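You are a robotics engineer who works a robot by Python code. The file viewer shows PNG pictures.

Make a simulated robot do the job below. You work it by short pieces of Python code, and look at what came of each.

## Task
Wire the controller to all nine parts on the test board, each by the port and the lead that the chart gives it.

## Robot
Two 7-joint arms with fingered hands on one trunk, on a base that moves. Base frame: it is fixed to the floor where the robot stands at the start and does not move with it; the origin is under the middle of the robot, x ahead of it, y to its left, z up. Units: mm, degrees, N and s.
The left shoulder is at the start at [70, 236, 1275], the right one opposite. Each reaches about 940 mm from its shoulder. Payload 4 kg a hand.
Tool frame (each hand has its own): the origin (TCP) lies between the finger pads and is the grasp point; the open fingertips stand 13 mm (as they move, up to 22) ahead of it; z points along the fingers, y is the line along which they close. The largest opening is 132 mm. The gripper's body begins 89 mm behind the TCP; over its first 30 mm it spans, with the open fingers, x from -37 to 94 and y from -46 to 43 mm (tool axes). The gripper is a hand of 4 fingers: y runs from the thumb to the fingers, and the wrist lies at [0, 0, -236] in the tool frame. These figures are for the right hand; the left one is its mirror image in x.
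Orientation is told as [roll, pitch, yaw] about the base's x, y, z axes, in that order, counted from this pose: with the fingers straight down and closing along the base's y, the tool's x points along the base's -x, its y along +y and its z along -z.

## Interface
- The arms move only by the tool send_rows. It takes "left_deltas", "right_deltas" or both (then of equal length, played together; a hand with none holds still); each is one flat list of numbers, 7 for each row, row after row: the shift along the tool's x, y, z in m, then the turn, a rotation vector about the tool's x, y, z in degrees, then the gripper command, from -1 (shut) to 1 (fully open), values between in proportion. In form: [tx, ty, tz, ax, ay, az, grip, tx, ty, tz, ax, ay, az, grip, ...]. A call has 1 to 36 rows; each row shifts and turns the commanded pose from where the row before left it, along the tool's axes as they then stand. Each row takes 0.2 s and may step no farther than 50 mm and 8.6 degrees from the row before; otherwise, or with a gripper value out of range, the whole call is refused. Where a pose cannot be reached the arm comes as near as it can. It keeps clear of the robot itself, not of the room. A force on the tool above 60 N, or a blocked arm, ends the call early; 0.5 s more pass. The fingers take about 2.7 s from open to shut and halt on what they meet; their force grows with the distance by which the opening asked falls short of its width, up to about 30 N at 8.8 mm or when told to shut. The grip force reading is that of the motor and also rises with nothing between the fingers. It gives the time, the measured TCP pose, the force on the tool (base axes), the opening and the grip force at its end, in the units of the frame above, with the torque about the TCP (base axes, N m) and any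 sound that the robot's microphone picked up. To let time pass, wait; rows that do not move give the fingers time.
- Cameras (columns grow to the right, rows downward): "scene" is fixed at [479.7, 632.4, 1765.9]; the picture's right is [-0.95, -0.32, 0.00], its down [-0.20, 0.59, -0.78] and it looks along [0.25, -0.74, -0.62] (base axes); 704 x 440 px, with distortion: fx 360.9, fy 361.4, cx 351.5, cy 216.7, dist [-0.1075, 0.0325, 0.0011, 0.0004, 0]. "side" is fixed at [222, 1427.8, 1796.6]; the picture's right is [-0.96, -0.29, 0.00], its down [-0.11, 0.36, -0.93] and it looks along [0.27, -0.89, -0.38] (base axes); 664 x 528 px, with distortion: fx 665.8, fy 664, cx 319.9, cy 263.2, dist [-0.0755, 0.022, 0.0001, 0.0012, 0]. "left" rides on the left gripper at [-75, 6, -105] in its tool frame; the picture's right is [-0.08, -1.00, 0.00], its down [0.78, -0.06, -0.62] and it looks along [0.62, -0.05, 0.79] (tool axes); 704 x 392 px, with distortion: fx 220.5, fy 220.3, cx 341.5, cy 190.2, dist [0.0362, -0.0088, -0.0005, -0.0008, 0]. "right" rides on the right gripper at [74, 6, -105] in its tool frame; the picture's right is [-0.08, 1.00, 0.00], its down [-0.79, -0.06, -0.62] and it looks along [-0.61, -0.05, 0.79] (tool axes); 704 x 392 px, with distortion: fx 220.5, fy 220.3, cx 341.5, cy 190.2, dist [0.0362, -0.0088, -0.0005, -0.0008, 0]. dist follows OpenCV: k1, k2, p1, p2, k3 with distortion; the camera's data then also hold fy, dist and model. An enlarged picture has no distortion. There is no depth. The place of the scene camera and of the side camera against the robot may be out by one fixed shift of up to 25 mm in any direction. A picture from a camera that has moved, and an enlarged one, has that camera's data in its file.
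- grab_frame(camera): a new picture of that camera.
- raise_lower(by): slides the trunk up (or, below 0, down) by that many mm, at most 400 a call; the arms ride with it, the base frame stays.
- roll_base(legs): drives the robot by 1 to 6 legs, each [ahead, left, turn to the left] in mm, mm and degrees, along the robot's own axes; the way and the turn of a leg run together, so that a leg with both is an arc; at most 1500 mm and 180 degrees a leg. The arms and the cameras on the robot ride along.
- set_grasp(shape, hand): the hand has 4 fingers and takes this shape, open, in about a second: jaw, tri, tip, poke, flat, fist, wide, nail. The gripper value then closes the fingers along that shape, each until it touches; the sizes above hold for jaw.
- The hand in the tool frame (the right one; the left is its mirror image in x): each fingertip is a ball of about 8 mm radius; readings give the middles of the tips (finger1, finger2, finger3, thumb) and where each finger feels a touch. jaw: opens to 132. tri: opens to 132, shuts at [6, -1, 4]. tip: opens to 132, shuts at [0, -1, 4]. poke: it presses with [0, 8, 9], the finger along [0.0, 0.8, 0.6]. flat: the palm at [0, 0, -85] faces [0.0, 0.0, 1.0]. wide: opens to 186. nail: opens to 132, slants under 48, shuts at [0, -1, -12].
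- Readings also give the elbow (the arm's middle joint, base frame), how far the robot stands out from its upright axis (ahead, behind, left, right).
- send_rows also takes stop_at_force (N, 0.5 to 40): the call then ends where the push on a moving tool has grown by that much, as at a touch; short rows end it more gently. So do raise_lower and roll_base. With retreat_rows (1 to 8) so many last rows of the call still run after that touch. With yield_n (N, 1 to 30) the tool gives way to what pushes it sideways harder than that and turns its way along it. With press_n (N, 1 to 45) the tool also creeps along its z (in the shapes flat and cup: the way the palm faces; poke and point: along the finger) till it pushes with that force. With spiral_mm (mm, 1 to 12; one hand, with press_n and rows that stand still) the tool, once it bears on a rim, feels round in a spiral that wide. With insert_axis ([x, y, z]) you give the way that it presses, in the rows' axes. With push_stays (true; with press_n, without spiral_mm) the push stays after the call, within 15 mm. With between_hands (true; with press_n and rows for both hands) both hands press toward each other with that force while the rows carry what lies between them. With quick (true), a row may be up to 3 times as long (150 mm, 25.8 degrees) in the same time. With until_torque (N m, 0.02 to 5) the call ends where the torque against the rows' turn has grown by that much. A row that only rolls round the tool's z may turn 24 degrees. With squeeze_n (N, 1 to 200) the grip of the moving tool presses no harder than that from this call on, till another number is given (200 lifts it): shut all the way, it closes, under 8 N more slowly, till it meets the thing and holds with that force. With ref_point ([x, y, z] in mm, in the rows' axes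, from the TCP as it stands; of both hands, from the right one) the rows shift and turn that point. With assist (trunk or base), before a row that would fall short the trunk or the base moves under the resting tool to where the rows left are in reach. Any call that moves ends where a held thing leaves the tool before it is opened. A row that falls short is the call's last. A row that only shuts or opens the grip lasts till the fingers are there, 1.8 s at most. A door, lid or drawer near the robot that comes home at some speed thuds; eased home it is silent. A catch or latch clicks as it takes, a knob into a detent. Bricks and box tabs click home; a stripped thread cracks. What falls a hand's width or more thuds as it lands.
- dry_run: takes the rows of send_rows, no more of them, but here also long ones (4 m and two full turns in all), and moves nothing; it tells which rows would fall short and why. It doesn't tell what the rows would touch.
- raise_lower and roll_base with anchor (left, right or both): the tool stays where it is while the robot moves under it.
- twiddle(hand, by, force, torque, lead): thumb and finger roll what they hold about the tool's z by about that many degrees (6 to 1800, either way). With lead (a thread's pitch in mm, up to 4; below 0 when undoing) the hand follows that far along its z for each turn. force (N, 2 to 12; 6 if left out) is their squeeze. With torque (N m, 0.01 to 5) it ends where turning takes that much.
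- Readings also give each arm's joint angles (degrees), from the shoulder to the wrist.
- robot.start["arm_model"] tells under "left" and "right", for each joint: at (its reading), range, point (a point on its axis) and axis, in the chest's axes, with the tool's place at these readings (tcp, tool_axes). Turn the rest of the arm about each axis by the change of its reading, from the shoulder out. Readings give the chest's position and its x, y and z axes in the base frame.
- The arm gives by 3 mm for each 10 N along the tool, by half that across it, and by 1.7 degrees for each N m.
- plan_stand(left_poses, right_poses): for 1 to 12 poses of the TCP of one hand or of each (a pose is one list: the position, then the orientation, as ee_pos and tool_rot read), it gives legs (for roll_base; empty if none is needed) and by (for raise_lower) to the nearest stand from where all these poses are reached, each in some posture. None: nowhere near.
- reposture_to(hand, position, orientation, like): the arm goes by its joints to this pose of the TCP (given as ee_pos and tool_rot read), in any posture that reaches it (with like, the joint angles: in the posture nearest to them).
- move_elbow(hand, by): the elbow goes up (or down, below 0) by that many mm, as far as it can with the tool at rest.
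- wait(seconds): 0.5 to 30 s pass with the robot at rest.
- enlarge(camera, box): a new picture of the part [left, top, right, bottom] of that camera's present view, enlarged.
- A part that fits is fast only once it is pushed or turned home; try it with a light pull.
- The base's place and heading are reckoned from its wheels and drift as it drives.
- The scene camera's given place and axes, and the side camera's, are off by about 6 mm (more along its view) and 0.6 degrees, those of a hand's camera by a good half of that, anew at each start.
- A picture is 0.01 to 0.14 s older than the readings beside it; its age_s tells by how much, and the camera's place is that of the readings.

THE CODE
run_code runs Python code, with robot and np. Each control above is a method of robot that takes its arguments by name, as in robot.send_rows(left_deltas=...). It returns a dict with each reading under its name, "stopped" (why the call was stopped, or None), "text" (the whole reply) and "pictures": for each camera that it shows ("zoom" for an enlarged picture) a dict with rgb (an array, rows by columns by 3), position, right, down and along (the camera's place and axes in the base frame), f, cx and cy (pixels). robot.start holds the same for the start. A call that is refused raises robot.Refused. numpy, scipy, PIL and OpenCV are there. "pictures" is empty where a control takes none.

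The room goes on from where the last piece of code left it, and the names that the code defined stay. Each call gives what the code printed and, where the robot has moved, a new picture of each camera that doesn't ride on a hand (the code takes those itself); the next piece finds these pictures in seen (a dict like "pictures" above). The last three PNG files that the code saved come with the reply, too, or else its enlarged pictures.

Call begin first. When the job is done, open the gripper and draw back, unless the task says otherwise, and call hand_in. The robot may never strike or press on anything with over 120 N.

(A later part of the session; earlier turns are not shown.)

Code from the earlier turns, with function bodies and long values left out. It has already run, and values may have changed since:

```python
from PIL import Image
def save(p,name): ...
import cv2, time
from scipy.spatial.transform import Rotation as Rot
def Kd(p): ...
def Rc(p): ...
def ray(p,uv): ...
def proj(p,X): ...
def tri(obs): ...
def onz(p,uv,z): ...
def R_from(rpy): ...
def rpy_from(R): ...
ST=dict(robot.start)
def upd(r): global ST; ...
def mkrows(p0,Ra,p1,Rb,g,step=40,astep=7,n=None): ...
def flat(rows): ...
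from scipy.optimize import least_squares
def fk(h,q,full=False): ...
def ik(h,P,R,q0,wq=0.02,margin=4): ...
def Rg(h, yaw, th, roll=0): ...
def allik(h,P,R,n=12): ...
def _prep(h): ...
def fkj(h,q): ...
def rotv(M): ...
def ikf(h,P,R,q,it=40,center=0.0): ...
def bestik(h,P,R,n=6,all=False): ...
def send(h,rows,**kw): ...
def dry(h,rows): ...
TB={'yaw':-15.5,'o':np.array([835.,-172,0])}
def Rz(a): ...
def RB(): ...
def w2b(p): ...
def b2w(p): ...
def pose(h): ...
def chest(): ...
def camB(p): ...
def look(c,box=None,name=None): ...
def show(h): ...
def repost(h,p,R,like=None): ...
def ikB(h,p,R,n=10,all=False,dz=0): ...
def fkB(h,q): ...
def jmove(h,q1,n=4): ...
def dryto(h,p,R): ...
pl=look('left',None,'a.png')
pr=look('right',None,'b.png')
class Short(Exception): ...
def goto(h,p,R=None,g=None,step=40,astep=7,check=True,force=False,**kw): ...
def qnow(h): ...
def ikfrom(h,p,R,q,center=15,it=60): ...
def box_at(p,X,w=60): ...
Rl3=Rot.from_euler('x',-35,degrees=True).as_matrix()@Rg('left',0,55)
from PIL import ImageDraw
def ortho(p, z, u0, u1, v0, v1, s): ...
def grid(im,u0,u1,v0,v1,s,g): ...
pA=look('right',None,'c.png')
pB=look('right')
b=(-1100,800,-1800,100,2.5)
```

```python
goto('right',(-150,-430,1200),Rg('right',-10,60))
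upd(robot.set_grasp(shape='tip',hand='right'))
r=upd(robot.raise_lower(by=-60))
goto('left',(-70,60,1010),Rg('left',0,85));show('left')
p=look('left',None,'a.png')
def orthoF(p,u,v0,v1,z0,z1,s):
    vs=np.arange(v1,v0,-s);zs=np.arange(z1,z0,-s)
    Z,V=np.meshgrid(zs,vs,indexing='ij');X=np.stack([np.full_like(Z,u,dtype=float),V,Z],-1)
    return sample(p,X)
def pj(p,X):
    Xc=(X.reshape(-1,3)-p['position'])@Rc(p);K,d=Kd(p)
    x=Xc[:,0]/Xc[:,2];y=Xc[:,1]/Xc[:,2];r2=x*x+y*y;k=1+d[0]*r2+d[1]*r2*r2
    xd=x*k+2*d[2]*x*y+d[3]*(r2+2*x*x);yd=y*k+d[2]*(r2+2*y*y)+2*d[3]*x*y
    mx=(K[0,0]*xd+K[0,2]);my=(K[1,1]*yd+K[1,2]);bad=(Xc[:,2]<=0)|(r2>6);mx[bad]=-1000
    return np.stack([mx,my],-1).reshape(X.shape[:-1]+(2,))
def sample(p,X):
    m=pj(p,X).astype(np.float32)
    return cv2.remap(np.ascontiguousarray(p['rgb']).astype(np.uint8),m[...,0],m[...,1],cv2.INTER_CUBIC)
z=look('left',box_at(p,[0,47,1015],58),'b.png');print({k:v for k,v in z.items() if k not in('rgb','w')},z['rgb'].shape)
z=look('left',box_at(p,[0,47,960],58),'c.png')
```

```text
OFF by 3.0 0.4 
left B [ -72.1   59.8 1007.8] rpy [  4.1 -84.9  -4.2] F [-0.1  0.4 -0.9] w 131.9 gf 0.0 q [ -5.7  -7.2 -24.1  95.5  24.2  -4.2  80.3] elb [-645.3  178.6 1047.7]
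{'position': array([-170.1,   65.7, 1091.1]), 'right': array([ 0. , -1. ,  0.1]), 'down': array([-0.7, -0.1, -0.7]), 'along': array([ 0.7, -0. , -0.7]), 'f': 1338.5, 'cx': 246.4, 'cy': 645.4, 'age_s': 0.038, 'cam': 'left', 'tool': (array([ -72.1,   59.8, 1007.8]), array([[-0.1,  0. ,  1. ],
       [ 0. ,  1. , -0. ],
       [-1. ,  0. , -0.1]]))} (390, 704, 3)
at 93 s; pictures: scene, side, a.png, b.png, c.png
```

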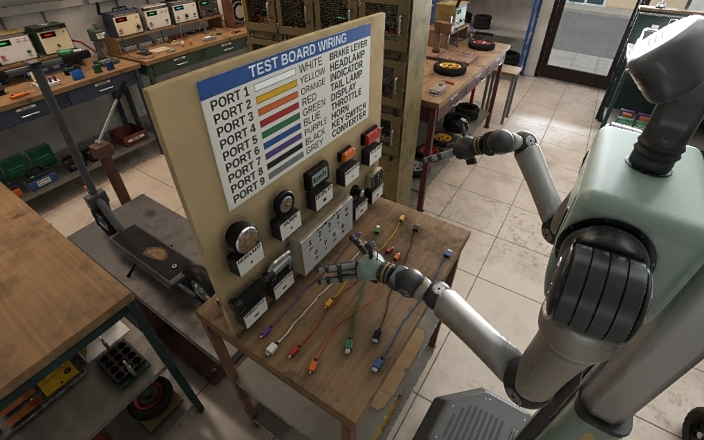

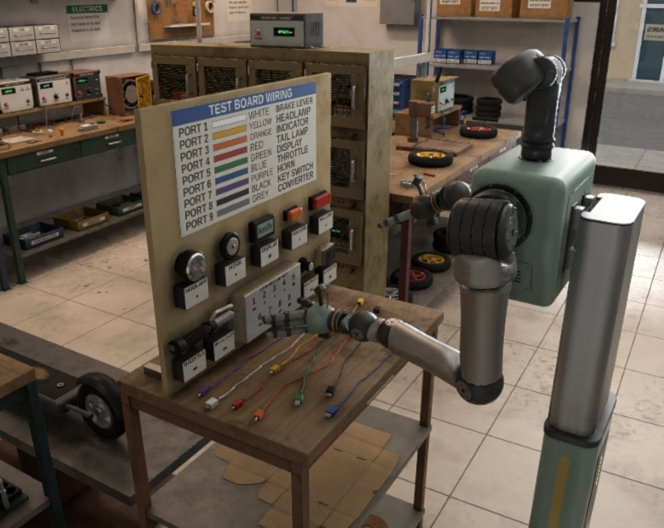

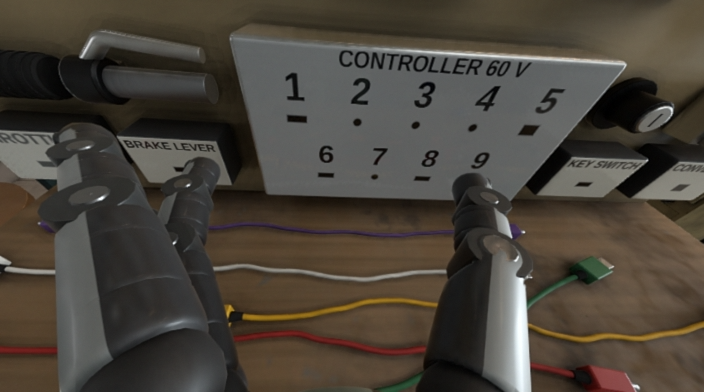

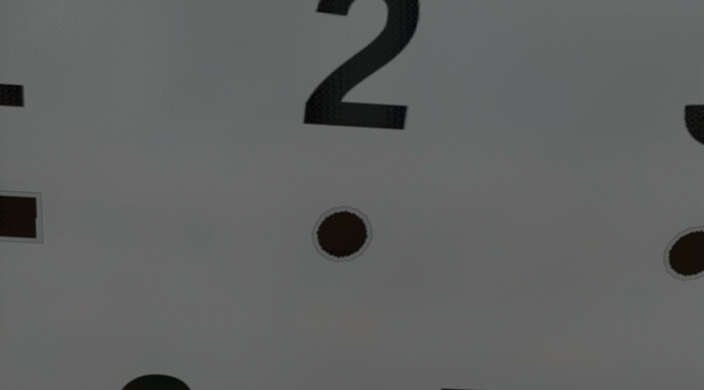

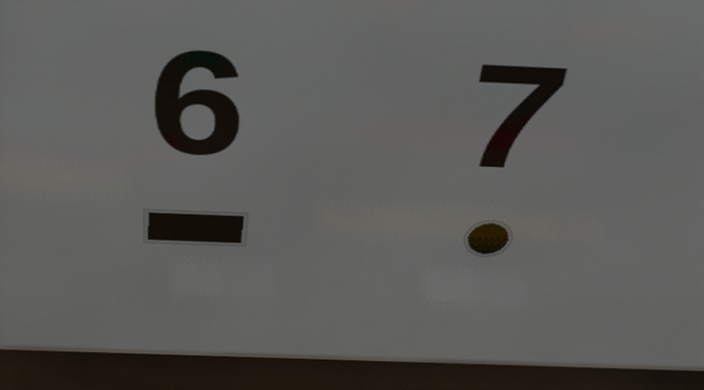

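```python
def onu(p,uv,u):
    o,v=ray(p,uv); return o+v*(u-o[0])/v[0]
LM={}
for n,uv in [('p1',(297,119)),('p2',(358,122)),('p3',(416,125)),('p4',(472,128)),('p5',(528,130)),('p6',(326,175)),('p7',(374,177)),('p8',(421,179))]: LM[n]=onu(p,uv,0)
LM['p9']=2*LM['p8']-LM['p7']
for n,uv in [('headlamp',(298,85)),('horn',(437,94)),('display',(567,101)),('throttle',(289,197)),('brake',(359,199))]: LM[n]=onu(pl,uv,4)
for n,uv in [('indicator',(239,76)),('tail',(378,63)),('key',(321,184)),('conv',(389,178))]: LM[n]=onu(pr,uv,4)
for n in LM: print(n,LM[n])
SHAPE={n:'round' for n in ['p2','p3','p4','p7','headlamp','horn','indicator','tail']}
def findsock(z,n,X=None,rad=13,s=0.1):
    X=LM[n] if X is None else X
    im=orthoF(z,X[0],X[1]-rad-8,X[1]+rad+8,X[2]-rad,X[2]+rad,s)
    g=cv2.GaussianBlur(im.astype(np.float32).min(2),(0,0),1.0)
    valid=im.max(2)>0
    bg=np.percentile(g[valid],70) if valid.mean()>.3 else 0
    lo=np.percentile(g[valid],1) if valid.mean()>.3 else 0
    if bg-lo<15: return None
    m=(g<(bg+lo)/2+0.05*(bg-lo)).astype(np.uint8)
    k,lab,st,ce=cv2.connectedComponentsWithStats(m);best=None
    for i in range(1,k):
        x,y,w,h,a=st[i]
        if x==0 or y==0 or x+w>=m.shape[1] or y+h>=m.shape[0]: continue
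        w*=s;h*=s;a*=s*s
        if n in SHAPE: ok=4.5<w<9 and 4.5<h<9 and .7<a/(w*h)<.86
        else: ok=9<w<22 and 3.5<h<12 and a/(w*h)>.78
        if not ok: continue
        Y=np.array([X[0],X[1]+rad+8-ce[i][0]*s,X[2]+rad-ce[i][1]*s]);d=np.linalg.norm(Y-X)
        if best is None or d<best[0]: best=(d,Y,w,h,a)
    return best
OBS=[]
def scan(h,names=None,maxd=330,verbose=True,store=None):
    p=look(h);out=[];store=OBS if store is None else store
    for n in (names or LM):
        uv=pj(p,LM[n]);d=np.linalg.norm(LM[n]-p['position'])
        if d>maxd or not(25<uv[0]<680 and 15<uv[1]<375): continue
        z=look(h,box_at(p,LM[n],58));b=findsock(z,n)
        if b is None: continue
        v=Rc(z).T@(b[1]-z['position'])
        store.append(dict(h=h,n=n,ray=v/np.linalg.norm(v),cp=z['position'].copy(),cR=Rc(z),tool=z['tool'],size=b[2:],q=qnow(h),t=ST['time']))
        out.append((n,np.round(b[1]-LM[n],1)[1:].tolist(),round(b[2],1),round(b[3],1)))
    if verbose: print(h,out)
    return p
scan('left')
def tryscan(h,P,R):
    try: goto(h,P,R,check=False)
    except Short as e: print('skip',P,str(e)[:90]);return
    upd(robot.wait(seconds=0.5));scan(h)
def Rgr(h,yaw,th,roll): return Rz(yaw)@Rot.from_euler('x',roll,degrees=True).as_matrix()@Rg(h,0,th)
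for P,a in [((-60,0,1000),(0,55,0)),((-90,20,1040),(-30,70,0)),((-70,40,1040),(0,75,-30)),((-70,60,1060),(15,75,25)),((-60,220,990),(0,60,0)),((-70,330,990),(15,70,0)),((-70,260,1130),(0,80,0)),((-70,120,1140),(-15,75,0)),((-70,40,1140),(0,70,0))]:
    tryscan('left',P,Rgr('left',*a))
show('left')
```

```text
p1 [   0.    96.3 1008.1]
p2 [   0.    46.8 1009.3]
p3 [   0.    -1.1 1010. ]
p4 [   0.   -47.7 1010.4]
p5 [   0.   -93.9 1011.5]
p6 [  0.   71.6 951.6]
p7 [  0.   23.7 952.5]
p8 [  0.  -23.7 953.4]
p9 [ -0.  -71.1 954.2]
headlamp [   4.   299.5 1128.5]
horn [   4.   150.6 1130.5]
display [   4.     8.6 1132.2]
throttle [  4.  328.1 942.6]
brake [  4.  210.5 947.5]
indicator [   4.  -155.5 1133.4]
tail [   4.  -297.3 1134.5]
key [   4.  -214.2  961.3]
conv [   4.  -323.4  964.8]
left [('p1', [0.1, 0.1], np.float64(15.9), np.float64(6.1)), ('p2', [0.6, -0.2], np.float64(6.9), np.float64(6.8)), ('p3', [0.3, -0.2], np.float64(6.8), np.float64(6.7)), ('p4', [-0.4, 0.2], np.float64(6.6), np.float64(6.7)), ('p5', [-0.6, -0.2], np.float64(12.5), np.float64(9.1)), ('p6', [0.1, 0.0], np.float64(15.7), np.float64(6.2)), ('p7', [-0.5, 0.3], np.float64(6.9), np.float64(6.7)), ('p8', [-0.8, 0.7], np.float64(15.1), np.float64(6.1)), ('brake', [4.7, -2.9], np.float64(9.8), np.float64(6.0))]
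left [('p1', [1.6, 3.9], np.float64(16.3), np.float64(6.3)), ('p2', [1.1, 4.3], np.float64(7.0), np.float64(6.8)), ('p3', [0.5, 5.1], np.float64(6.9), np.float64(6.7)), ('p4', [0.0, 6.2], np.float64(6.6), np.float64(6.6)), ('p5', [0.5, 6.5], np.float64(12.3), np.float64(9.2)), ('p6', [1.2, 4.2], np.float64(16.0), np.float64(6.5)), ('p7', [-0.1, 5.5], np.float64(6.9), np.float64(6.7)), ('p8', [-0.5, 6.9], np.float64(15.1), np.float64(6.3)), ('brake', [-1.6, 4.2], np.float64(16.2), np.float64(6.5))]
left [('p1', [1.2, 3.8], np.float64(15.7), np.float64(6.2)), ('p2', [2.4, 4.0], np.float64(6.8), np.float64(6.7)), ('p3', [3.0, 4.6], np.float64(6.7), np.float64(6.6)), ('p4', [3.2, 5.4], np.float64(6.5), np.float64(6.4)), ('p5', [4.1, 5.7], np.float64(12.2), np.float64(9.1)), ('p6', [1.7, 4.9], np.float64(15.5), np.float64(6.3)), ('p7', [1.9, 6.0], np.float64(6.7), np.float64(6.6)), ('p8', [2.4, 6.9], np.float64(14.9), np.float64(6.1)), ('p9', [3.8, 7.8], np.float64(12.4), np.float64(9.3))]
left [('p1', [0.1, -0.3], np.float64(15.7), np.float64(6.2)), ('p2', [1.2, -0.3], np.float64(6.8), np.float64(6.7)), ('p3', [1.7, 0.1], np.float64(6.6), np.float64(6.6)), ('p4', [2.0, 0.8], np.float64(6.5), np.float64(6.6)), ('p5', [2.8, 0.7], np.float64(12.2), np.float64(9.1)), ('p6', [0.6, 0.1], np.float64(15.5), np.float64(6.3)), ('p7', [0.6, 0.8], np.float64(6.6), np.float64(6.7)), ('p8', [1.1, 1.6], np.float64(14.9), np.float64(6.1)), ('p9', [2.5, 2.5], np.float64(12.3), np.float64(9.2)), ('brake', [1.2, -1.8], np.float64(15.7), np.float64(6.3))]
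left [('p1', [-1.6, 0.4], np.float64(16.2), np.float64(6.3)), ('p2', [-1.9, 0.8], np.float64(7.0), np.float64(6.8)), ('p3', [-2.6, 1.6], np.float64(6.9), np.float64(6.7)), ('p4', [-3.6, 2.7], np.float64(6.7), np.float64(6.6)), ('p5', [-4.0, 3.0], np.float64(12.6), np.float64(9.3)), ('p6', [-1.9, 0.8], np.float64(15.9), np.float64(6.4)), ('p7', [-3.1, 2.0], np.float64(6.9), np.float64(6.7)), ('p9', [-3.5, 4.3], np.float64(12.7), np.float64(9.3)), ('headlamp', [2.6, 0.7], np.float64(7.7), np.float64(7.0)), ('horn', [-5.8, -0.6], np.float64(7.1), np.float64(6.8)), ('brake', [-2.6, 0.1], np.float64(16.2), np.float64(6.6))]
left [('p1', [-2.8, 4.2], np.float64(15.0), np.float64(6.2)), ('p2', [0.7, 4.2], np.float64(6.5), np.float64(6.7)), ('p6', [-1.0, 5.5], np.float64(14.7), np.float64(6.3)), ('p7', [1.6, 6.4], np.float64(6.4), np.float64(6.5)), ('p8', [4.7, 7.4], np.float64(13.9), np.float64(6.1)), ('throttle', [-1.3, 4.6], np.float64(15.9), np.float64(6.4)), ('brake', [0.9, 4.4], np.float64(15.0), np.float64(6.2))]
left [('throttle', [-2.7, 2.9], np.float64(15.6), np.float64(6.2))]
left [('headlamp', [0.8, -1.6], np.float64(7.1), np.float64(6.9)), ('horn', [1.1, -1.0], np.float64(6.7), np.float64(6.7)), ('display', [2.7, -0.3], np.float64(12.2), np.float64(9.0)), ('brake', [1.9, -1.2], np.float64(15.2), np.float64(6.8))]
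left [('p1', [-1.2, -1.3], np.float64(15.5), np.float64(6.7)), ('p2', [0.1, -0.0], np.float64(6.7), np.float64(6.7)), ('p3', [1.0, 1.7], np.float64(6.6), np.float64(6.6)), ('headlamp', [3.3, -0.9], np.float64(7.3), np.float64(7.0)), ('horn', [0.1, 0.7], np.float64(6.9), np.float64(6.7)), ('display', [-1.1, 2.2], np.float64(12.2), np.float64(8.9))]
left [('p1', [-2.7, 3.2], np.float64(15.8), np.float64(6.5)), ('p2', [-1.7, 4.5], np.float64(6.8), np.float64(6.6)), ('p3', [-1.3, 6.2], np.float64(6.6), np.float64(6.5)), ('p4', [-1.1, 8.2], np.float64(6.4), np.float64(6.5)), ('p6', [-2.4, 5.1], np.float64(15.6), np.float64(6.7)), ('p7', [-2.5, 7.2], np.float64(6.6), np.float64(6.7)), ('horn', [-6.4, 3.9], np.float64(6.8), np.float64(6.6)), ('display', [-8.3, 5.6], np.float64(12.2), np.float64(8.9))]
left B [ -68.8   38.9 1139.7] rpy [  0.4 -69.9  -0.3] F [-0.8 -0.2 -0.5] w 131.9 gf 0.1 q [ 15.3  -0.9 -44.5 112.1  61.8 -48.6  64.8] elb [-523.5  206.  1062. ]
at 113 s; pictures: scene, side, 259_zoom.png, 260_zoom.png, 261_zoom.png
```

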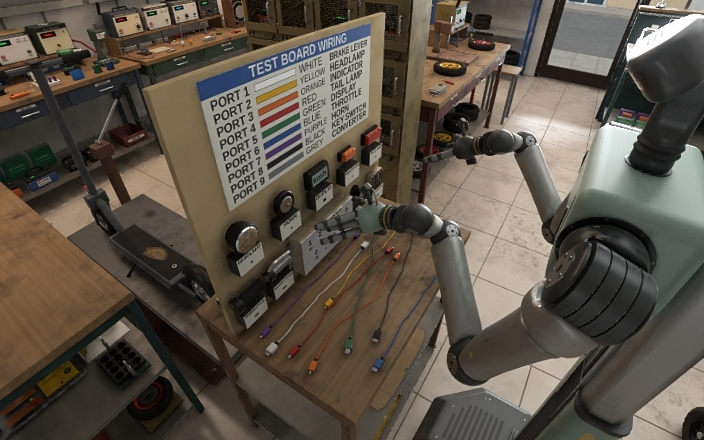

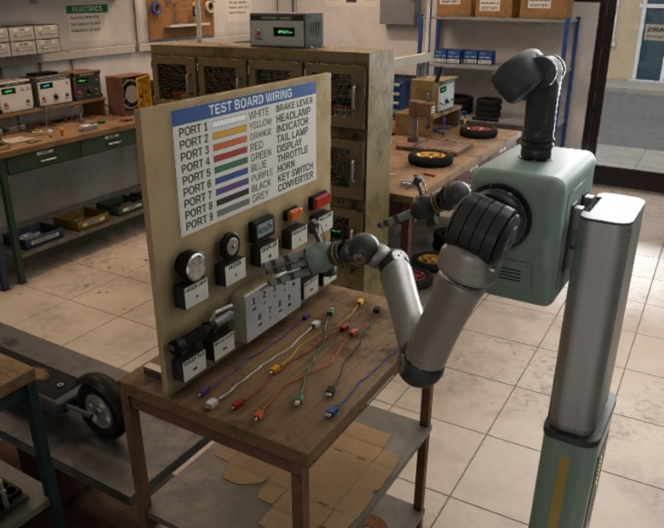

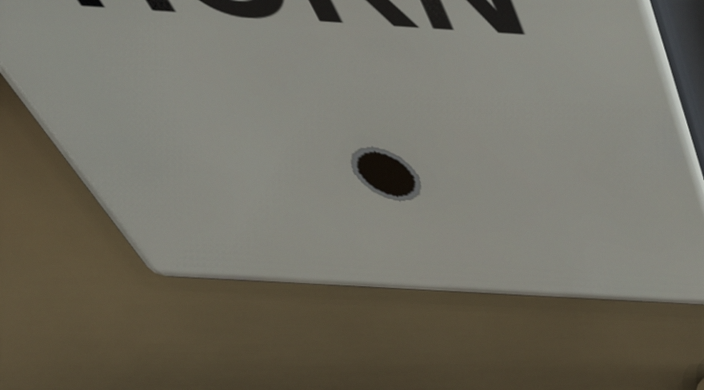

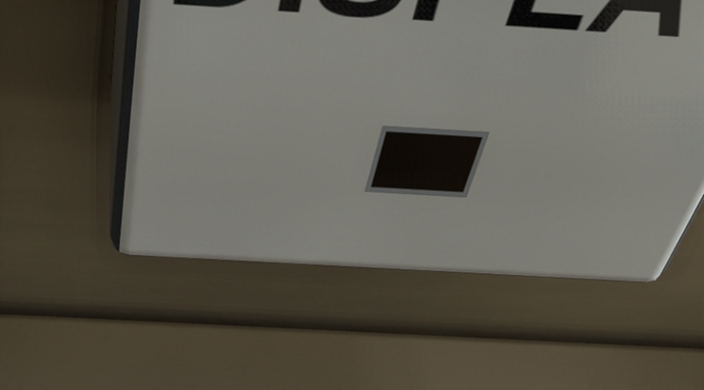

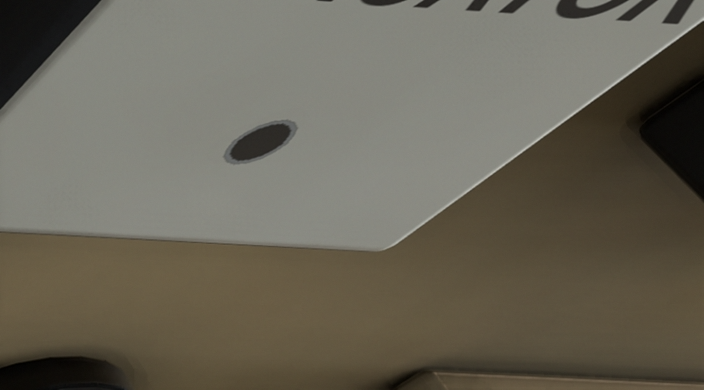

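```python
goto('left',(-150,380,1150),Rg('left',0,60),check=False)
for P,a in [((-70,-260,1130),(0,80,0)),((-70,-330,1000),(-15,70,0)),((-60,-220,990),(0,60,0)),((-70,-60,1060),(-15,75,-25)),((-70,-40,1040),(0,75,30)),((-90,-20,1040),(30,70,0)),((-60,0,1000),(0,55,0)),((-70,-60,1010),(0,85,0)),((-70,-40,1140),(0,70,0)),((-70,-140,1140),(15,75,0)),((-70,-230,1140),(0,90,0)),((-70,-270,1010),(0,85,0))]:
    tryscan('right',P,Rgr('right',*a))
show('right')
look('right',None,'a.png');
```

```text
right [('indicator', [-3.0, -0.2], np.float64(6.5), np.float64(6.4)), ('tail', [0.3, 0.5], np.float64(6.3), np.float64(6.2)), ('key', [-1.8, 3.4], np.float64(14.4), np.float64(5.9)), ('conv', [1.4, 4.5], np.float64(11.9), np.float64(8.8))]
right [('conv', [-2.6, -0.7], np.float64(11.6), np.float64(8.4))]
right [('p4', [-7.2, 4.6], np.float64(6.8), np.float64(6.4)), ('p5', [-8.8, 4.4], np.float64(13.0), np.float64(8.9)), ('p7', [-4.0, 5.8], np.float64(7.1), np.float64(6.5)), ('p8', [-6.3, 6.5], np.float64(15.7), np.float64(5.9)), ('p9', [-7.4, 7.2], np.float64(13.1), np.float64(9.0)), ('key', [0.3, 3.8], np.float64(13.6), np.float64(5.4)), ('conv', [10.4, 3.3], np.float64(11.0), np.float64(8.2))]
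right [('p1', [0.5, 1.9], np.float64(15.7), np.float64(6.1)), ('p2', [1.5, 1.9], np.float64(6.7), np.float64(6.6)), ('p3', [1.8, 2.3], np.float64(6.6), np.float64(6.4)), ('p4', [1.8, 3.1], np.float64(6.5), np.float64(6.4)), ('p5', [2.4, 3.0], np.float64(12.2), np.float64(8.9)), ('p6', [1.2, 3.1], np.float64(15.5), np.float64(6.1)), ('p8', [1.3, 4.5], np.float64(14.9), np.float64(6.1)), ('p9', [2.5, 5.3], np.float64(12.4), np.float64(9.0))]
right [('p1', [-0.3, 2.3], np.float64(16.0), np.float64(5.9)), ('p2', [-0.8, 2.2], np.float64(6.8), np.float64(6.5)), ('p3', [-1.8, 2.4], np.float64(6.8), np.float64(6.5)), ('p4', [-3.0, 3.1], np.float64(6.6), np.float64(6.4)), ('p5', [-3.7, 2.9], np.float64(12.6), np.float64(8.9)), ('p6', [-0.4, 3.0], np.float64(15.9), np.float64(6.1)), ('p7', [-2.0, 3.6], np.float64(6.9), np.float64(6.6)), ('p8', [-3.0, 4.3], np.float64(15.3), np.float64(6.1)), ('p9', [-3.1, 4.9], np.float64(12.8), np.float64(9.1)), ('horn', [-10.0, -2.0], np.float64(7.3), np.float64(6.7)), ('key', [12.4, 0.4], np.float64(13.7), np.float64(5.6))]
right [('p1', [-0.6, -0.2], np.float64(16.0), np.float64(6.1)), ('p2', [-0.9, -0.1], np.float64(6.9), np.float64(6.6)), ('p3', [-1.7, 0.4], np.float64(6.7), np.float64(6.5)), ('p4', [-2.9, 1.2], np.float64(6.7), np.float64(6.5)), ('p5', [-3.5, 1.2], np.float64(12.6), np.float64(9.1)), ('p6', [-0.6, 0.1], np.float64(15.9), np.float64(6.2)), ('p7', [-2.0, 0.9], np.float64(6.8), np.float64(6.5)), ('p8', [-2.9, 1.6], np.float64(15.3), np.float64(6.2)), ('p9', [-3.0, 2.5], np.float64(12.8), np.float64(9.3))]
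right [('p1', [-1.5, 3.9], np.float64(15.7), np.float64(6.0)), ('p2', [-0.4, 4.0], np.float64(6.7), np.float64(6.5)), ('p3', [0.4, 4.5], np.float64(6.5), np.float64(6.4)), ('p4', [1.0, 5.3], np.float64(6.4), np.float64(6.3)), ('p5', [2.6, 5.4], np.float64(12.0), np.float64(8.9)), ('p6', [-0.8, 5.5], np.float64(15.5), np.float64(6.2)), ('p7', [-0.8, 6.6], np.float64(6.6), np.float64(6.4)), ('p8', [0.1, 7.5], np.float64(14.8), np.float64(6.0)), ('brake', [-8.2, 6.0], np.float64(15.7), np.float64(6.2))]
right [('p1', [-1.8, 1.2], np.float64(15.8), np.float64(5.8)), ('p2', [-1.4, 0.6], np.float64(6.8), np.float64(6.5)), ('p3', [-1.8, 0.5], np.float64(6.7), np.float64(6.5)), ('p4', [-2.6, 0.6], np.float64(6.7), np.float64(6.4)), ('p5', [-3.0, 0.1], np.float64(12.6), np.float64(8.8)), ('p7', [-2.3, 2.1], np.float64(6.7), np.float64(6.5)), ('p8', [-2.7, 2.3], np.float64(15.2), np.float64(5.8)), ('p9', [-2.4, 2.5], np.float64(12.7), np.float64(9.0))]
right [('p1', [1.1, -0.1], np.float64(16.0), np.float64(6.4)), ('p2', [1.2, 1.0], np.float64(6.7), np.float64(6.6)), ('p3', [0.7, 2.5], np.float64(6.7), np.float64(6.5)), ('p4', [-0.1, 4.2], np.float64(6.5), np.float64(6.5)), ('p5', [-0.3, 5.3], np.float64(12.5), np.float64(9.2)), ('p8', [-0.2, 4.5], np.float64(15.3), np.float64(6.3)), ('p9', [0.1, 6.4], np.float64(12.7), np.float64(9.4)), ('horn', [-7.7, 1.2], np.float64(7.2), np.float64(6.7)), ('display', [-11.4, 2.3], np.float64(12.4), np.float64(8.8)), ('indicator', [15.1, 3.6], np.float64(6.2), np.float64(6.2))]
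right [('p3', [-1.6, 2.2], np.float64(6.8), np.float64(6.5)), ('p4', [-3.8, 4.0], np.float64(6.7), np.float64(6.4)), ('p5', [-5.4, 5.0], np.float64(12.9), np.float64(9.2)), ('indicator', [2.8, 3.3], np.float64(6.3), np.float64(6.2)), ('key', [5.3, 9.8], np.float64(14.0), np.float64(6.0))]
right [('p5', [-4.7, 0.9], np.float64(13.1), np.float64(9.2)), ('indicator', [-0.3, -1.6], np.float64(6.6), np.float64(6.3)), ('tail', [3.5, -0.8], np.float64(6.3), np.float64(6.2)), ('key', [0.8, 1.8], np.float64(14.4), np.float64(6.0)), ('conv', [4.4, 2.7], np.float64(11.7), np.float64(8.8))]
right [('p4', [-2.6, 0.4], np.float64(6.9), np.float64(6.5)), ('p5', [-5.2, -0.1], np.float64(13.2), np.float64(8.9)), ('p9', [-3.3, 1.6], np.float64(13.2), np.float64(9.1)), ('key', [-1.8, -6.3], np.float64(14.4), np.float64(5.6)), ('conv', [1.6, -7.6], np.float64(11.8), np.float64(8.5))]
right B [ -71.4 -271.4 1009.3] rpy [   1.7   85.4 -177.9] F [ 0.4 -0.3  0.5] w 131.7 gf 0.1 q [ -0.9  34.3 -33.5 101.1  31.9 -12.1 118.4] elb [-620.6 -418.  1095.4]
at 143 s; pictures: scene, side, a.png
```

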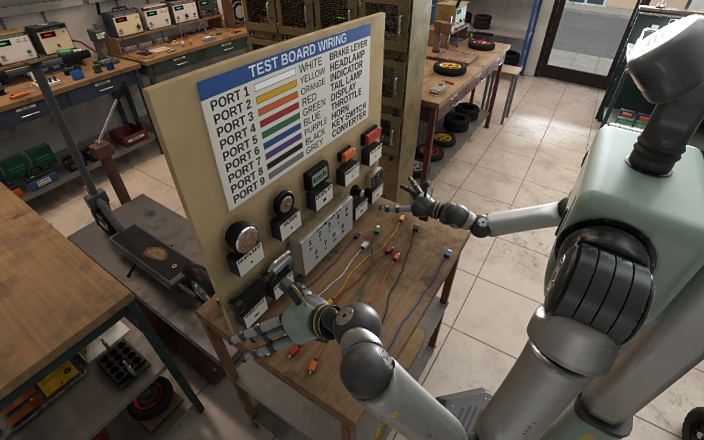

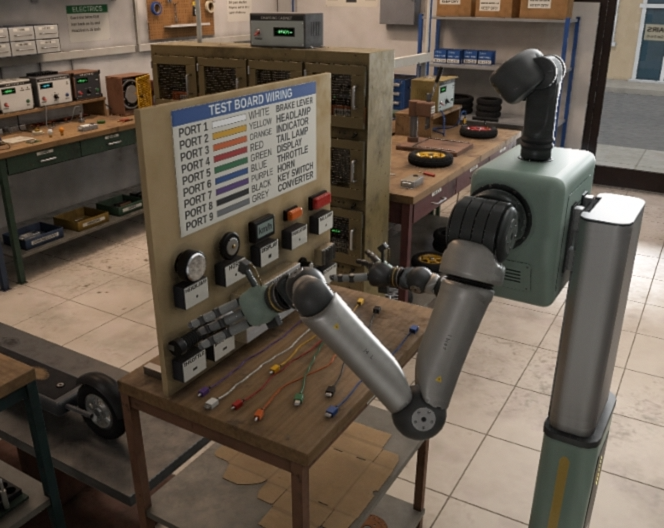

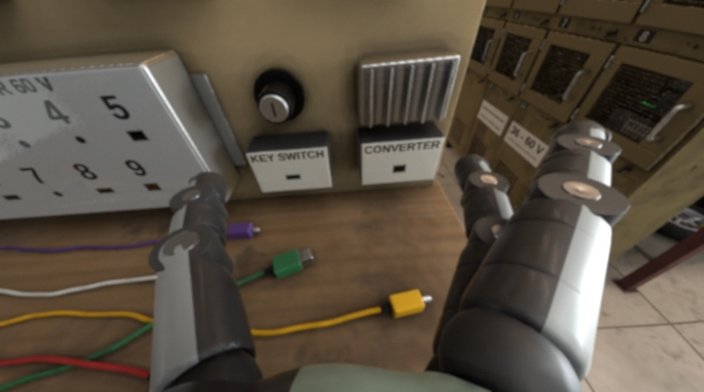

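```python
np.set_printoptions(precision=2,suppress=True,linewidth=170)
OB=[o for o in OBS if not(o['n']=='brake' and o['size'][0]<13)]
names=list(LM);views=sorted({(o['h'],o['t']) for o in OB});vi={v:i for i,v in enumerate(views)}
def ba(sig_t=0.3,sig_r=0.08,x0=None):
    nL=len(names)*3;nV=len(views)*6
    hi=np.array([0 if o['h']=='left' else 1 for o in OB]);li=np.array([names.index(o['n']) for o in OB]);wi=np.array([vi[(o['h'],o['t'])] for o in OB])
    CP=np.array([o['cp'] for o in OB]);CR=np.array([o['cR'] for o in OB]);RY=np.array([o['ray'] for o in OB])
    def res(x):
        L=x[:nL].reshape(-1,3);H=x[nL:nL+12].reshape(2,6);V=x[nL+12:].reshape(-1,6)
        d=H[hi]+V[wi]
        Xc=np.einsum('nij,ni->nj',CR,L[li]-CP)-d[:,:3]
        Xc=Rot.from_rotvec(np.radians(d[:,3:])).inv().apply(Xc)
        return np.cross(Xc,RY),V
    def f(x):
        e,V=res(x);return np.r_[e.ravel()/0.08,(V[:,:3]/sig_t).ravel(),(V[:,3:]/sig_r).ravel()]
    x0=np.r_[np.array([LM[n] for n in names]).ravel(),np.zeros(12+nV)]
    s=least_squares(f,x0,loss='soft_l1',f_scale=3);x=s.x;e,V=res(x)
    return x[:nL].reshape(-1,3),x[nL:nL+12].reshape(2,6),V,np.linalg.norm(e,axis=1)
for st_,sr in [(0.01,0.002),(0.4,0.1)]:
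    L,H,V,e=ba(st_,sr);print('H',H,'rms',np.sqrt((e**2).mean()),e.max(),'V std',V.std(0))
for n,l in zip(names,L): print(n,l)
print(V)
```

```text
H [[ 2.69 -2.76  5.92 -0.22 -0.1   0.03]
 [ 1.99 -0.12  3.71  0.46  0.24 -0.02]] rms 0.6803242290788197 1.9318054674778844 V std [0.16 0.13 0.01 0.   0.   0.  ]
H [[ 1.59 -3.    6.62 -0.02  0.18  0.21]
 [ 2.08 -1.24  3.28  0.31  0.26  0.04]] rms 0.03111233344914154 0.09434884442449729 V std [0.42 0.48 0.43 0.05 0.07 0.03]
p1 [   3.14   92.5  1008.63]
p2 [   4.46   44.48 1008.65]
p3 [   5.75   -3.53 1008.63]
p4 [   7.03  -51.54 1008.62]
p5 [   8.29  -99.52 1008.66]
p6 [  3.87  68.49 952.64]
p7 [  5.2   20.49 952.63]
p8 [  6.41 -27.5  952.65]
p9 [  7.7  -75.5  952.65]
headlamp [   9.7   297.1  1125.51]
horn [  13.55  146.77 1125.65]
display [  17.43   -3.26 1125.79]
throttle [  8.7  324.42 943.08]
brake [ 12.21 208.84 942.52]
indicator [  21.5  -153.19 1125.71]
tail [  25.72 -303.25 1125.57]
key [  23.49 -215.13  942.65]
conv [  26.62 -331.19  942.58]
[[ 0.64 -0.43 -0.06  0.05  0.03  0.01]
 [ 0.45 -0.3   1.08  0.03  0.01  0.02]
 [-0.35  0.37  0.08 -0.04 -0.03 -0.01]
 [ 0.05  0.29 -0.95 -0.07  0.08  0.01]
 [ 0.48 -0.72 -0.17 -0.    0.05  0.02]
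 [-0.17  0.37 -0.69 -0.04 -0.04  0.01]
 [ 0.    0.1   0.02 -0.02 -0.    0.  ]
 [ 0.16 -0.33  0.16  0.11  0.1  -0.04]
 [-0.32 -0.44  0.65  0.06 -0.04  0.04]
 [-1.15  1.59 -0.07 -0.07 -0.17 -0.06]
 [-0.12 -0.63  0.23  0.05 -0.05  0.  ]
 [ 0.09  0.14  0.04 -0.04  0.02  0.  ]
 [-0.26  0.27 -0.   -0.06  0.05  0.02]
 [-0.14  0.21  0.41 -0.03  0.04  0.01]
 [-0.07 -0.22  0.37  0.01 -0.05 -0.02]
 [ 0.17 -0.31 -0.1   0.05  0.06 -0.05]
 [ 0.3   0.16 -0.06 -0.04 -0.05  0.  ]
 [-0.85  0.18 -0.53 -0.05 -0.11 -0.05]
 [ 0.21 -0.04 -0.44  0.05  0.02  0.01]
 [-0.1   0.48  0.34 -0.05 -0.03  0.01]
 [ 0.05 -0.12 -0.24  0.06  0.    0.07]
 [ 0.66 -0.17 -0.04  0.04  0.1  -0.  ]]
at 143 s; pictures: none, as the robot has not moved
```

```python
HE={'left':H[0].copy(),'right':H[1].copy()}
Ld=dict(zip(names,L))
ang=np.degrees(np.arctan2(Ld['tail'][0]-Ld['headlamp'][0],Ld['headlamp'][1]-Ld['tail'][1]));print(ang)
o=np.array([Ld['p3'][0],Ld['p3'][1],0])
for n in names: LM[n]=Rz(-ang)@(Ld[n]-o);print(n,LM[n])
TB['o']=b2w(o);TB['yaw']+=ang
for n in names:
    LM[n][0]=0 if n[0]=='p' else 11.8
for n,v in dict(p1=96,p2=48,p3=0,p4=-48,p5=-96,p6=72,p7=24,p8=-24,p9=-72,headlamp=300,horn=150,display=0,indicator=-150,tail=-300,throttle=328,brake=212,key=-212,conv=-328).items(): LM[n][1]=v
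for n in names: LM[n][2]=1008.65 if n in('p1','p2','p3','p4','p5') else 952.65 if n[0]=='p' else 1125.65 if LM[n][2]>1100 else 942.65
def setcam(p,pos,R):
    p['position']=pos;p['right'],p['down'],p['along']=R[:,0],R[:,1],R[:,2]
def look(c,box=None,name=None):
    if box is None: p=robot.grab_frame(camera=c)['pictures'][c]
    else: p=robot.enlarge(camera=c,box=[int(round(b)) for b in box])['pictures']['zoom']
    if name: save(p,name)
    p=camB(p);p['cam']=c
    if c in HE:
        R=Rc(p);setcam(p,p['position']+R@HE[c][:3],R@Rot.from_rotvec(np.radians(HE[c][3:])).as_matrix())
        p['tool']=pose(c)
    return p
goto('right',(-130,-250,960),Rg('right',0,45));show('right')
p=look('right',None,'a.png')
X=onz(p,(340,190),890);print(X)
```

```text
1.528412338658709
p1 [  -0.05   96.06 1008.63]
p2 [  -0.02   48.02 1008.65]
p3 [   0.      0.   1008.63]
p4 [  -0.01  -48.03 1008.62]
p5 [  -0.03  -96.03 1008.66]
p6 [  0.03  72.04 952.64]
p7 [  0.08  24.02 952.63]
p8 [  0.02 -23.99 952.65]
p9 [  0.02 -72.   952.65]
headlamp [  11.96  300.41 1125.51]
horn [  11.8   150.04 1125.65]
display [  11.68   -0.04 1125.79]
throttle [ 11.69 327.75 943.08]
brake [ 12.12 212.12 942.52]
indicator [  11.75 -150.03 1125.71]
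tail [  11.96 -300.15 1125.57]
key [  12.08 -212.    942.65]
conv [  12.12 -328.1   942.58]
right B [-129.82 -248.49  962.1 ] rpy [  0.    44.6  179.67] F [-0.22  0.46  0.5 ] w 131.7 gf 0.1 q [  4.3  36.3 -19.5 112.7 -25.1 -58.4 149.9] elb [-607.3  -417.27 1108.9 ]
[-123.91 -246.55  890.  ]
at 145 s; pictures: scene, side, a.png
```

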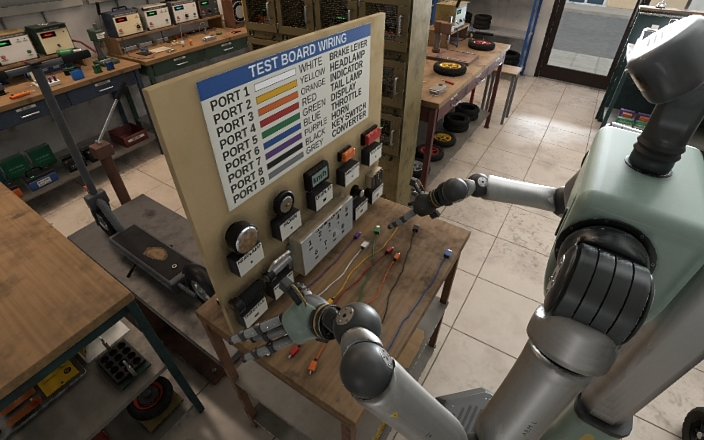

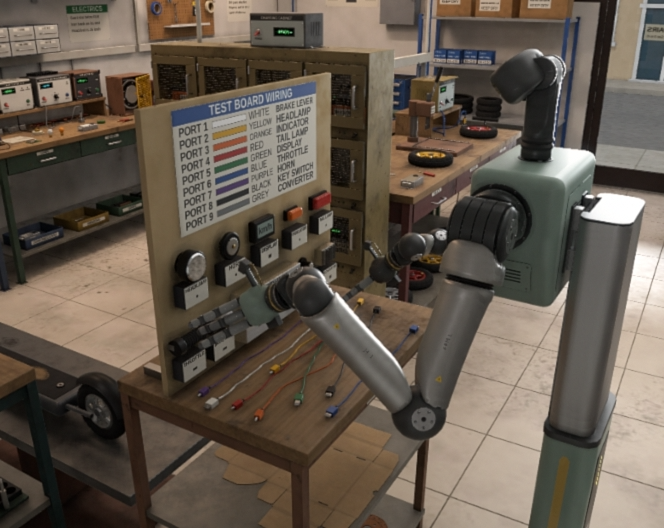

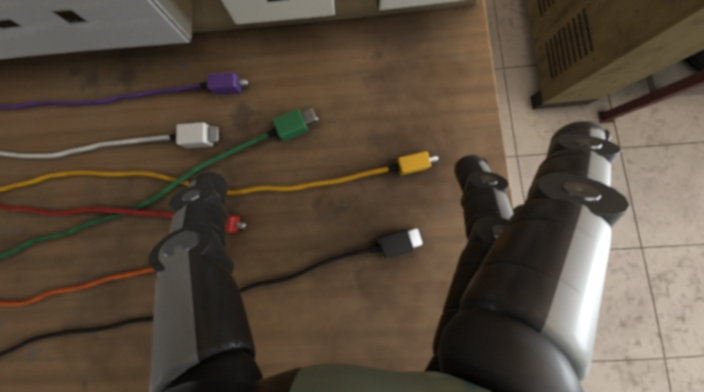

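```python
T={'yellow':onz(p,(416,162),890),'black':onz(p,(398,243),890),'green':onz(p,(292,124),890),'white':onz(p,(196,135),890),'purple':onz(p,(225,84),890)}
Z1={n:look('right',box_at(p,X,58)) for n,X in T.items()};p1_=p
goto('right',(-250,-255,960),Rg('right',0,85));upd(robot.wait(seconds=.5));show('right')
p=look('right');p2_=p
Z2={n:look('right',box_at(p,X,58)) for n,X in T.items()}
def tile(ims,cols,name):
    h=max(i.shape[0] for i in ims);w=max(i.shape[1] for i in ims);rows=(len(ims)+cols-1)//cols
    out=np.zeros((rows*h,cols*w,3),np.uint8)
    for k,i in enumerate(ims): out[k//cols*h:k//cols*h+i.shape[0],k%cols*w:k%cols*w+i.shape[1]]=i
    Image.fromarray(out).save(name)
tile([Z1['yellow']['rgb'],Z2['yellow']['rgb'],Z1['black']['rgb'],Z2['black']['rgb']],2,'a.png')
tile([Z1['green']['rgb'],Z2['green']['rgb'],Z1['white']['rgb'],Z2['white']['rgb']],2,'b.png')
def hp(im): g=im.astype(np.float32).mean(2);return cv2.GaussianBlur(g,(0,0),1.5)-cv2.GaussianBlur(g,(0,0),12)
for z in np.arange(874,890,1.5):
    b=(-170,-130,-275,-215,0.4);a1=hp(ortho(p1_,z,*b));a2=hp(ortho(p2_,z,*b));print(z,round(float(np.corrcoef(a1.ravel(),a2.ravel())[0,1]),3),end='; ')
```

```text
right B [-248.65 -254.25  960.  ] rpy [ -0.5   85.   179.97] F [-0.24 -0.68  1.1 ] w 131.7 gf 0.1 q [-22.3  40.7 -39.3 110.4  47.2   0.8 116.2] elb [-740.85 -425.56 1125.3 ]
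874.0 0.146; 875.5 0.247; 877.0 0.382; 878.5 0.529; 880.0 0.671; 881.5 0.758; 883.0 0.739; 884.5 0.611; 886.0 0.356; 887.5 0.043; 889.0 -0.158;
at 147 s; pictures: scene, side, a.png, b.png
```

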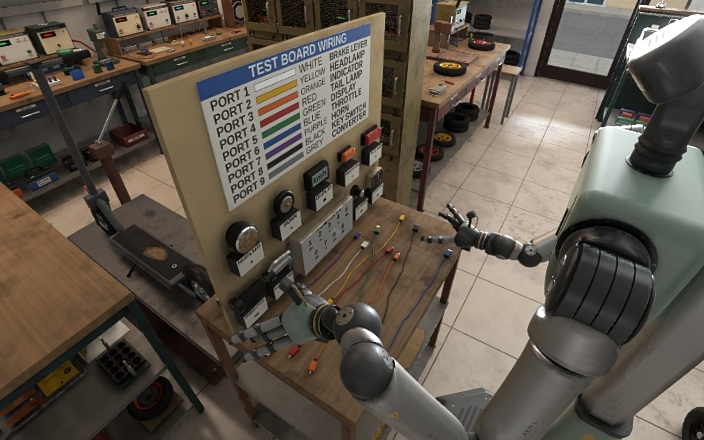

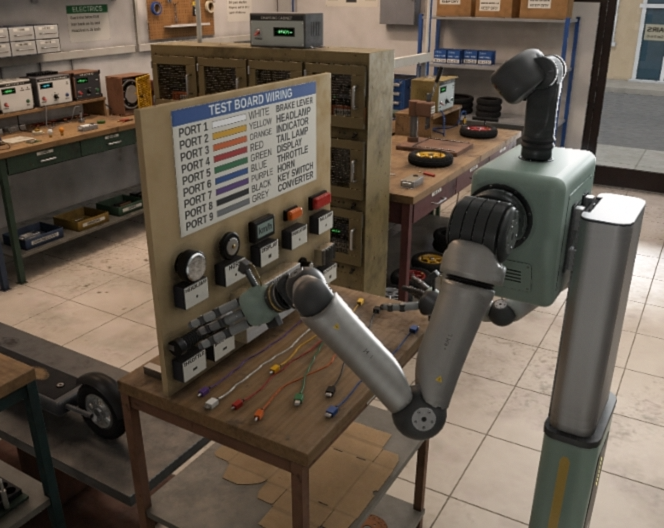

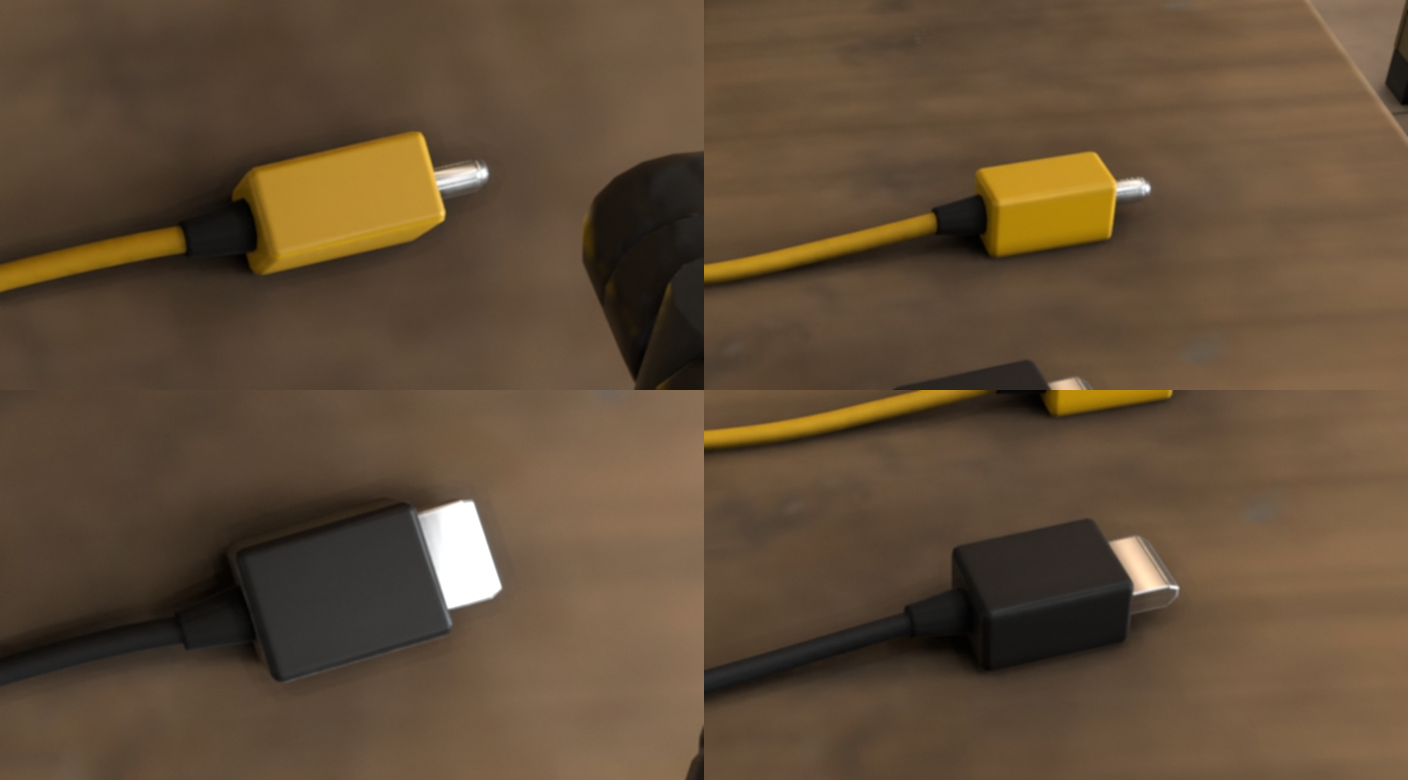

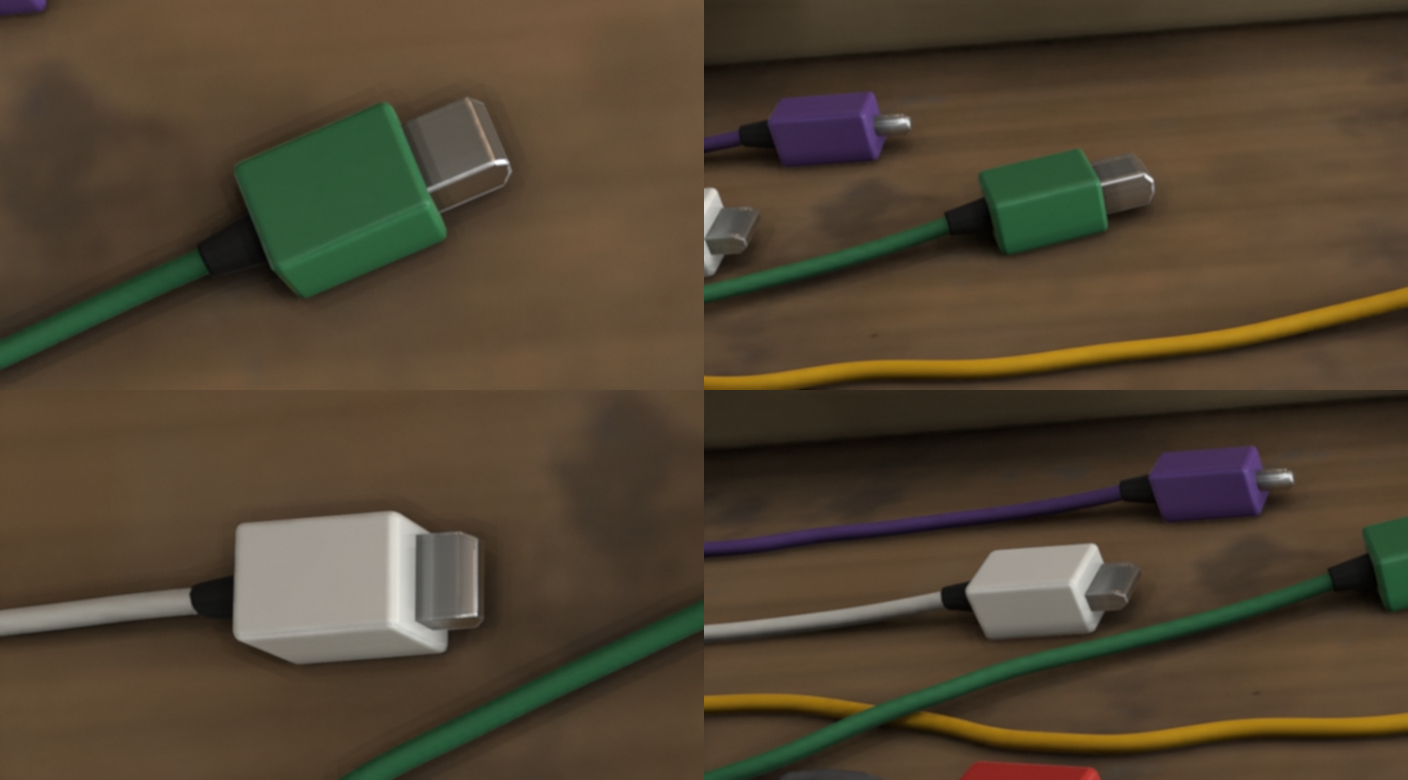

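```python
ZT=882.0
CC={'yellow':[((250,168),(274,170)),((421,131),(394,151)),((444,218),(412,188)),((270,258),(291,209)),((489,172),(447,187))],
'black':[((236,162),(248,159)),((415,112),(388,128)),((452,238),(427,187)),((277,291),(282,225)),((487,155),(458,173))],
'green':[((234,168),(275,173)),((388,100),(379,149)),((428,200),(397,183)),((273,270),(292,208)),((497,132),(440,172))],
'white':[((236,134),(290,160)),((395,121),(393,153)),((391,232),(369,192)),((234,248),(263,199)),((480,188),(430,192))]}
for n,c in CC.items():
    X=[tri([(Z1[n],a),(Z2[n],b)])[0] for a,b in c];X=np.array(X)
    d=(X[1]+X[2]-X[0]-X[3])/2;w=(X[0]+X[1]-X[2]-X[3])/2;ce=X[:4].mean(0)
    print(n,'L',np.linalg.norm(d).round(1),'W',np.linalg.norm(w).round(1),'top',ce,'tip',(X[4]-ce)@d/np.linalg.norm(d),X[4][2])
```

```text
yellow L 25.1 W 13.1 top [-104.06 -313.04  894.34] tip 22.46027723647602 889.0352521386258
black L 25.0 W 17.7 top [-172.94 -290.82  894.73] tip 21.700075185022584 889.4040810735695
green L 25.4 W 17.0 top [ -59.06 -203.47  894.49] tip 25.61829278111977 889.614247497048
white L 24.6 W 17.8 top [ -62.65 -112.35  895.11] tip 22.264527672709374 889.2069935362736
at 147 s; pictures: none, as the robot has not moved
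```

```python
def gval(w): return float(np.clip(w/66-1,-1,1))
def grip(h,w,n=1,**kw):
    g=gval(w) if w>0 else -1
    return send(h,[[0,0,0,0,0,0,g]]*n,**kw)
goto('right',(-200,-200,1050),Rg('right',0,60))
r=grip('right',36,3);print(ST['right_grip_width'],ST['right_fingertips'])
r=grip('left',36,3);print(ST['left_grip_width'],ST['left_fingertips'])
pR=look('right',None,'a.png')
s=look('scene');uv=pj(s,pose('right')[0]+[-50,0,30]);look('scene',[uv[0]-60,uv[1]-45,uv[0]+60,uv[1]+45],'b.png')
def ikstand(h,P,R,st,H,n=8):
    A=Rz(st[2]);return bestik(h,A.T@(np.array(P,float)-[st[0],st[1],H]),A.T@R,n=n)
for st in [(-60,-830,90),(-100,-800,80),(-150,-800,65),(0,-850,90)]:
    print(st)
    for P,th,H in [((107,-184,892),55,1275),((107,-184,892),55,1350),((140,-300,1400),85,1450),((140,-480,1400),85,1450)]:
        m,q=ikstand('right',P,Rg('right',105,th),st,H);print('  ',P,round(m),q)
```

```text
35.1 [[23.0, 103.0, -11.8], [0.6, 25.7, 6.1], [-23.2, 102.8, -13.8], [-0.5, -28.0, 3.6]]
36.7 [[-23.4, 103.4, -12.4], [-0.2, 25.8, 4.0], [22.8, 102.5, -12.2], [0.4, -28.1, 3.3]]
(-60, -830, 90)
   (107, -184, 892) 36 [  4.94  13.31  -7.7  107.72 -24.01 -51.69 116.15]
   (107, -184, 892) 39 [  3.28  16.29 -14.31  98.3  -13.6  -40.44 112.11]
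   (140, -300, 1400) -1 None
   (140, -480, 1400) -1 None
(-100, -800, 80)
   (107, -184, 892) 39 [ 10.79  18.07 -17.91 105.21 -29.46 -47.8  124.59]
   (107, -184, 892) 23 [ 32.47  39.83 -64.33  96.4   -5.16 -33.51 148.77]
   (140, -300, 1400) -1 None
   (140, -480, 1400) -1 None
(-150, -800, 65)
   (107, -184, 892) 36 [ 24.97  12.78 -29.84  90.55 -35.12 -40.95 125.38]
   (107, -184, 892) 34 [ 21.26  10.53 -30.72  81.13 -26.43 -32.97 114.14]
   (140, -300, 1400) 9 [ 28.66  30.69 -12.39 133.48 -49.79 -35.16 162.95]
   (140, -480, 1400) -1 None
(0, -850, 90)
   (107, -184, 892) 41 [ 15.49  21.66 -29.   103.19 -11.77 -52.24 126.46]
   (107, -184, 892) 44 [ 13.76  21.22 -33.96  93.56  -2.77 -41.82 121.52]
   (140, -300, 1400) -1 None
   (140, -480, 1400) -1 None
at 154 s; pictures: scene, side, a.png, b.png
```

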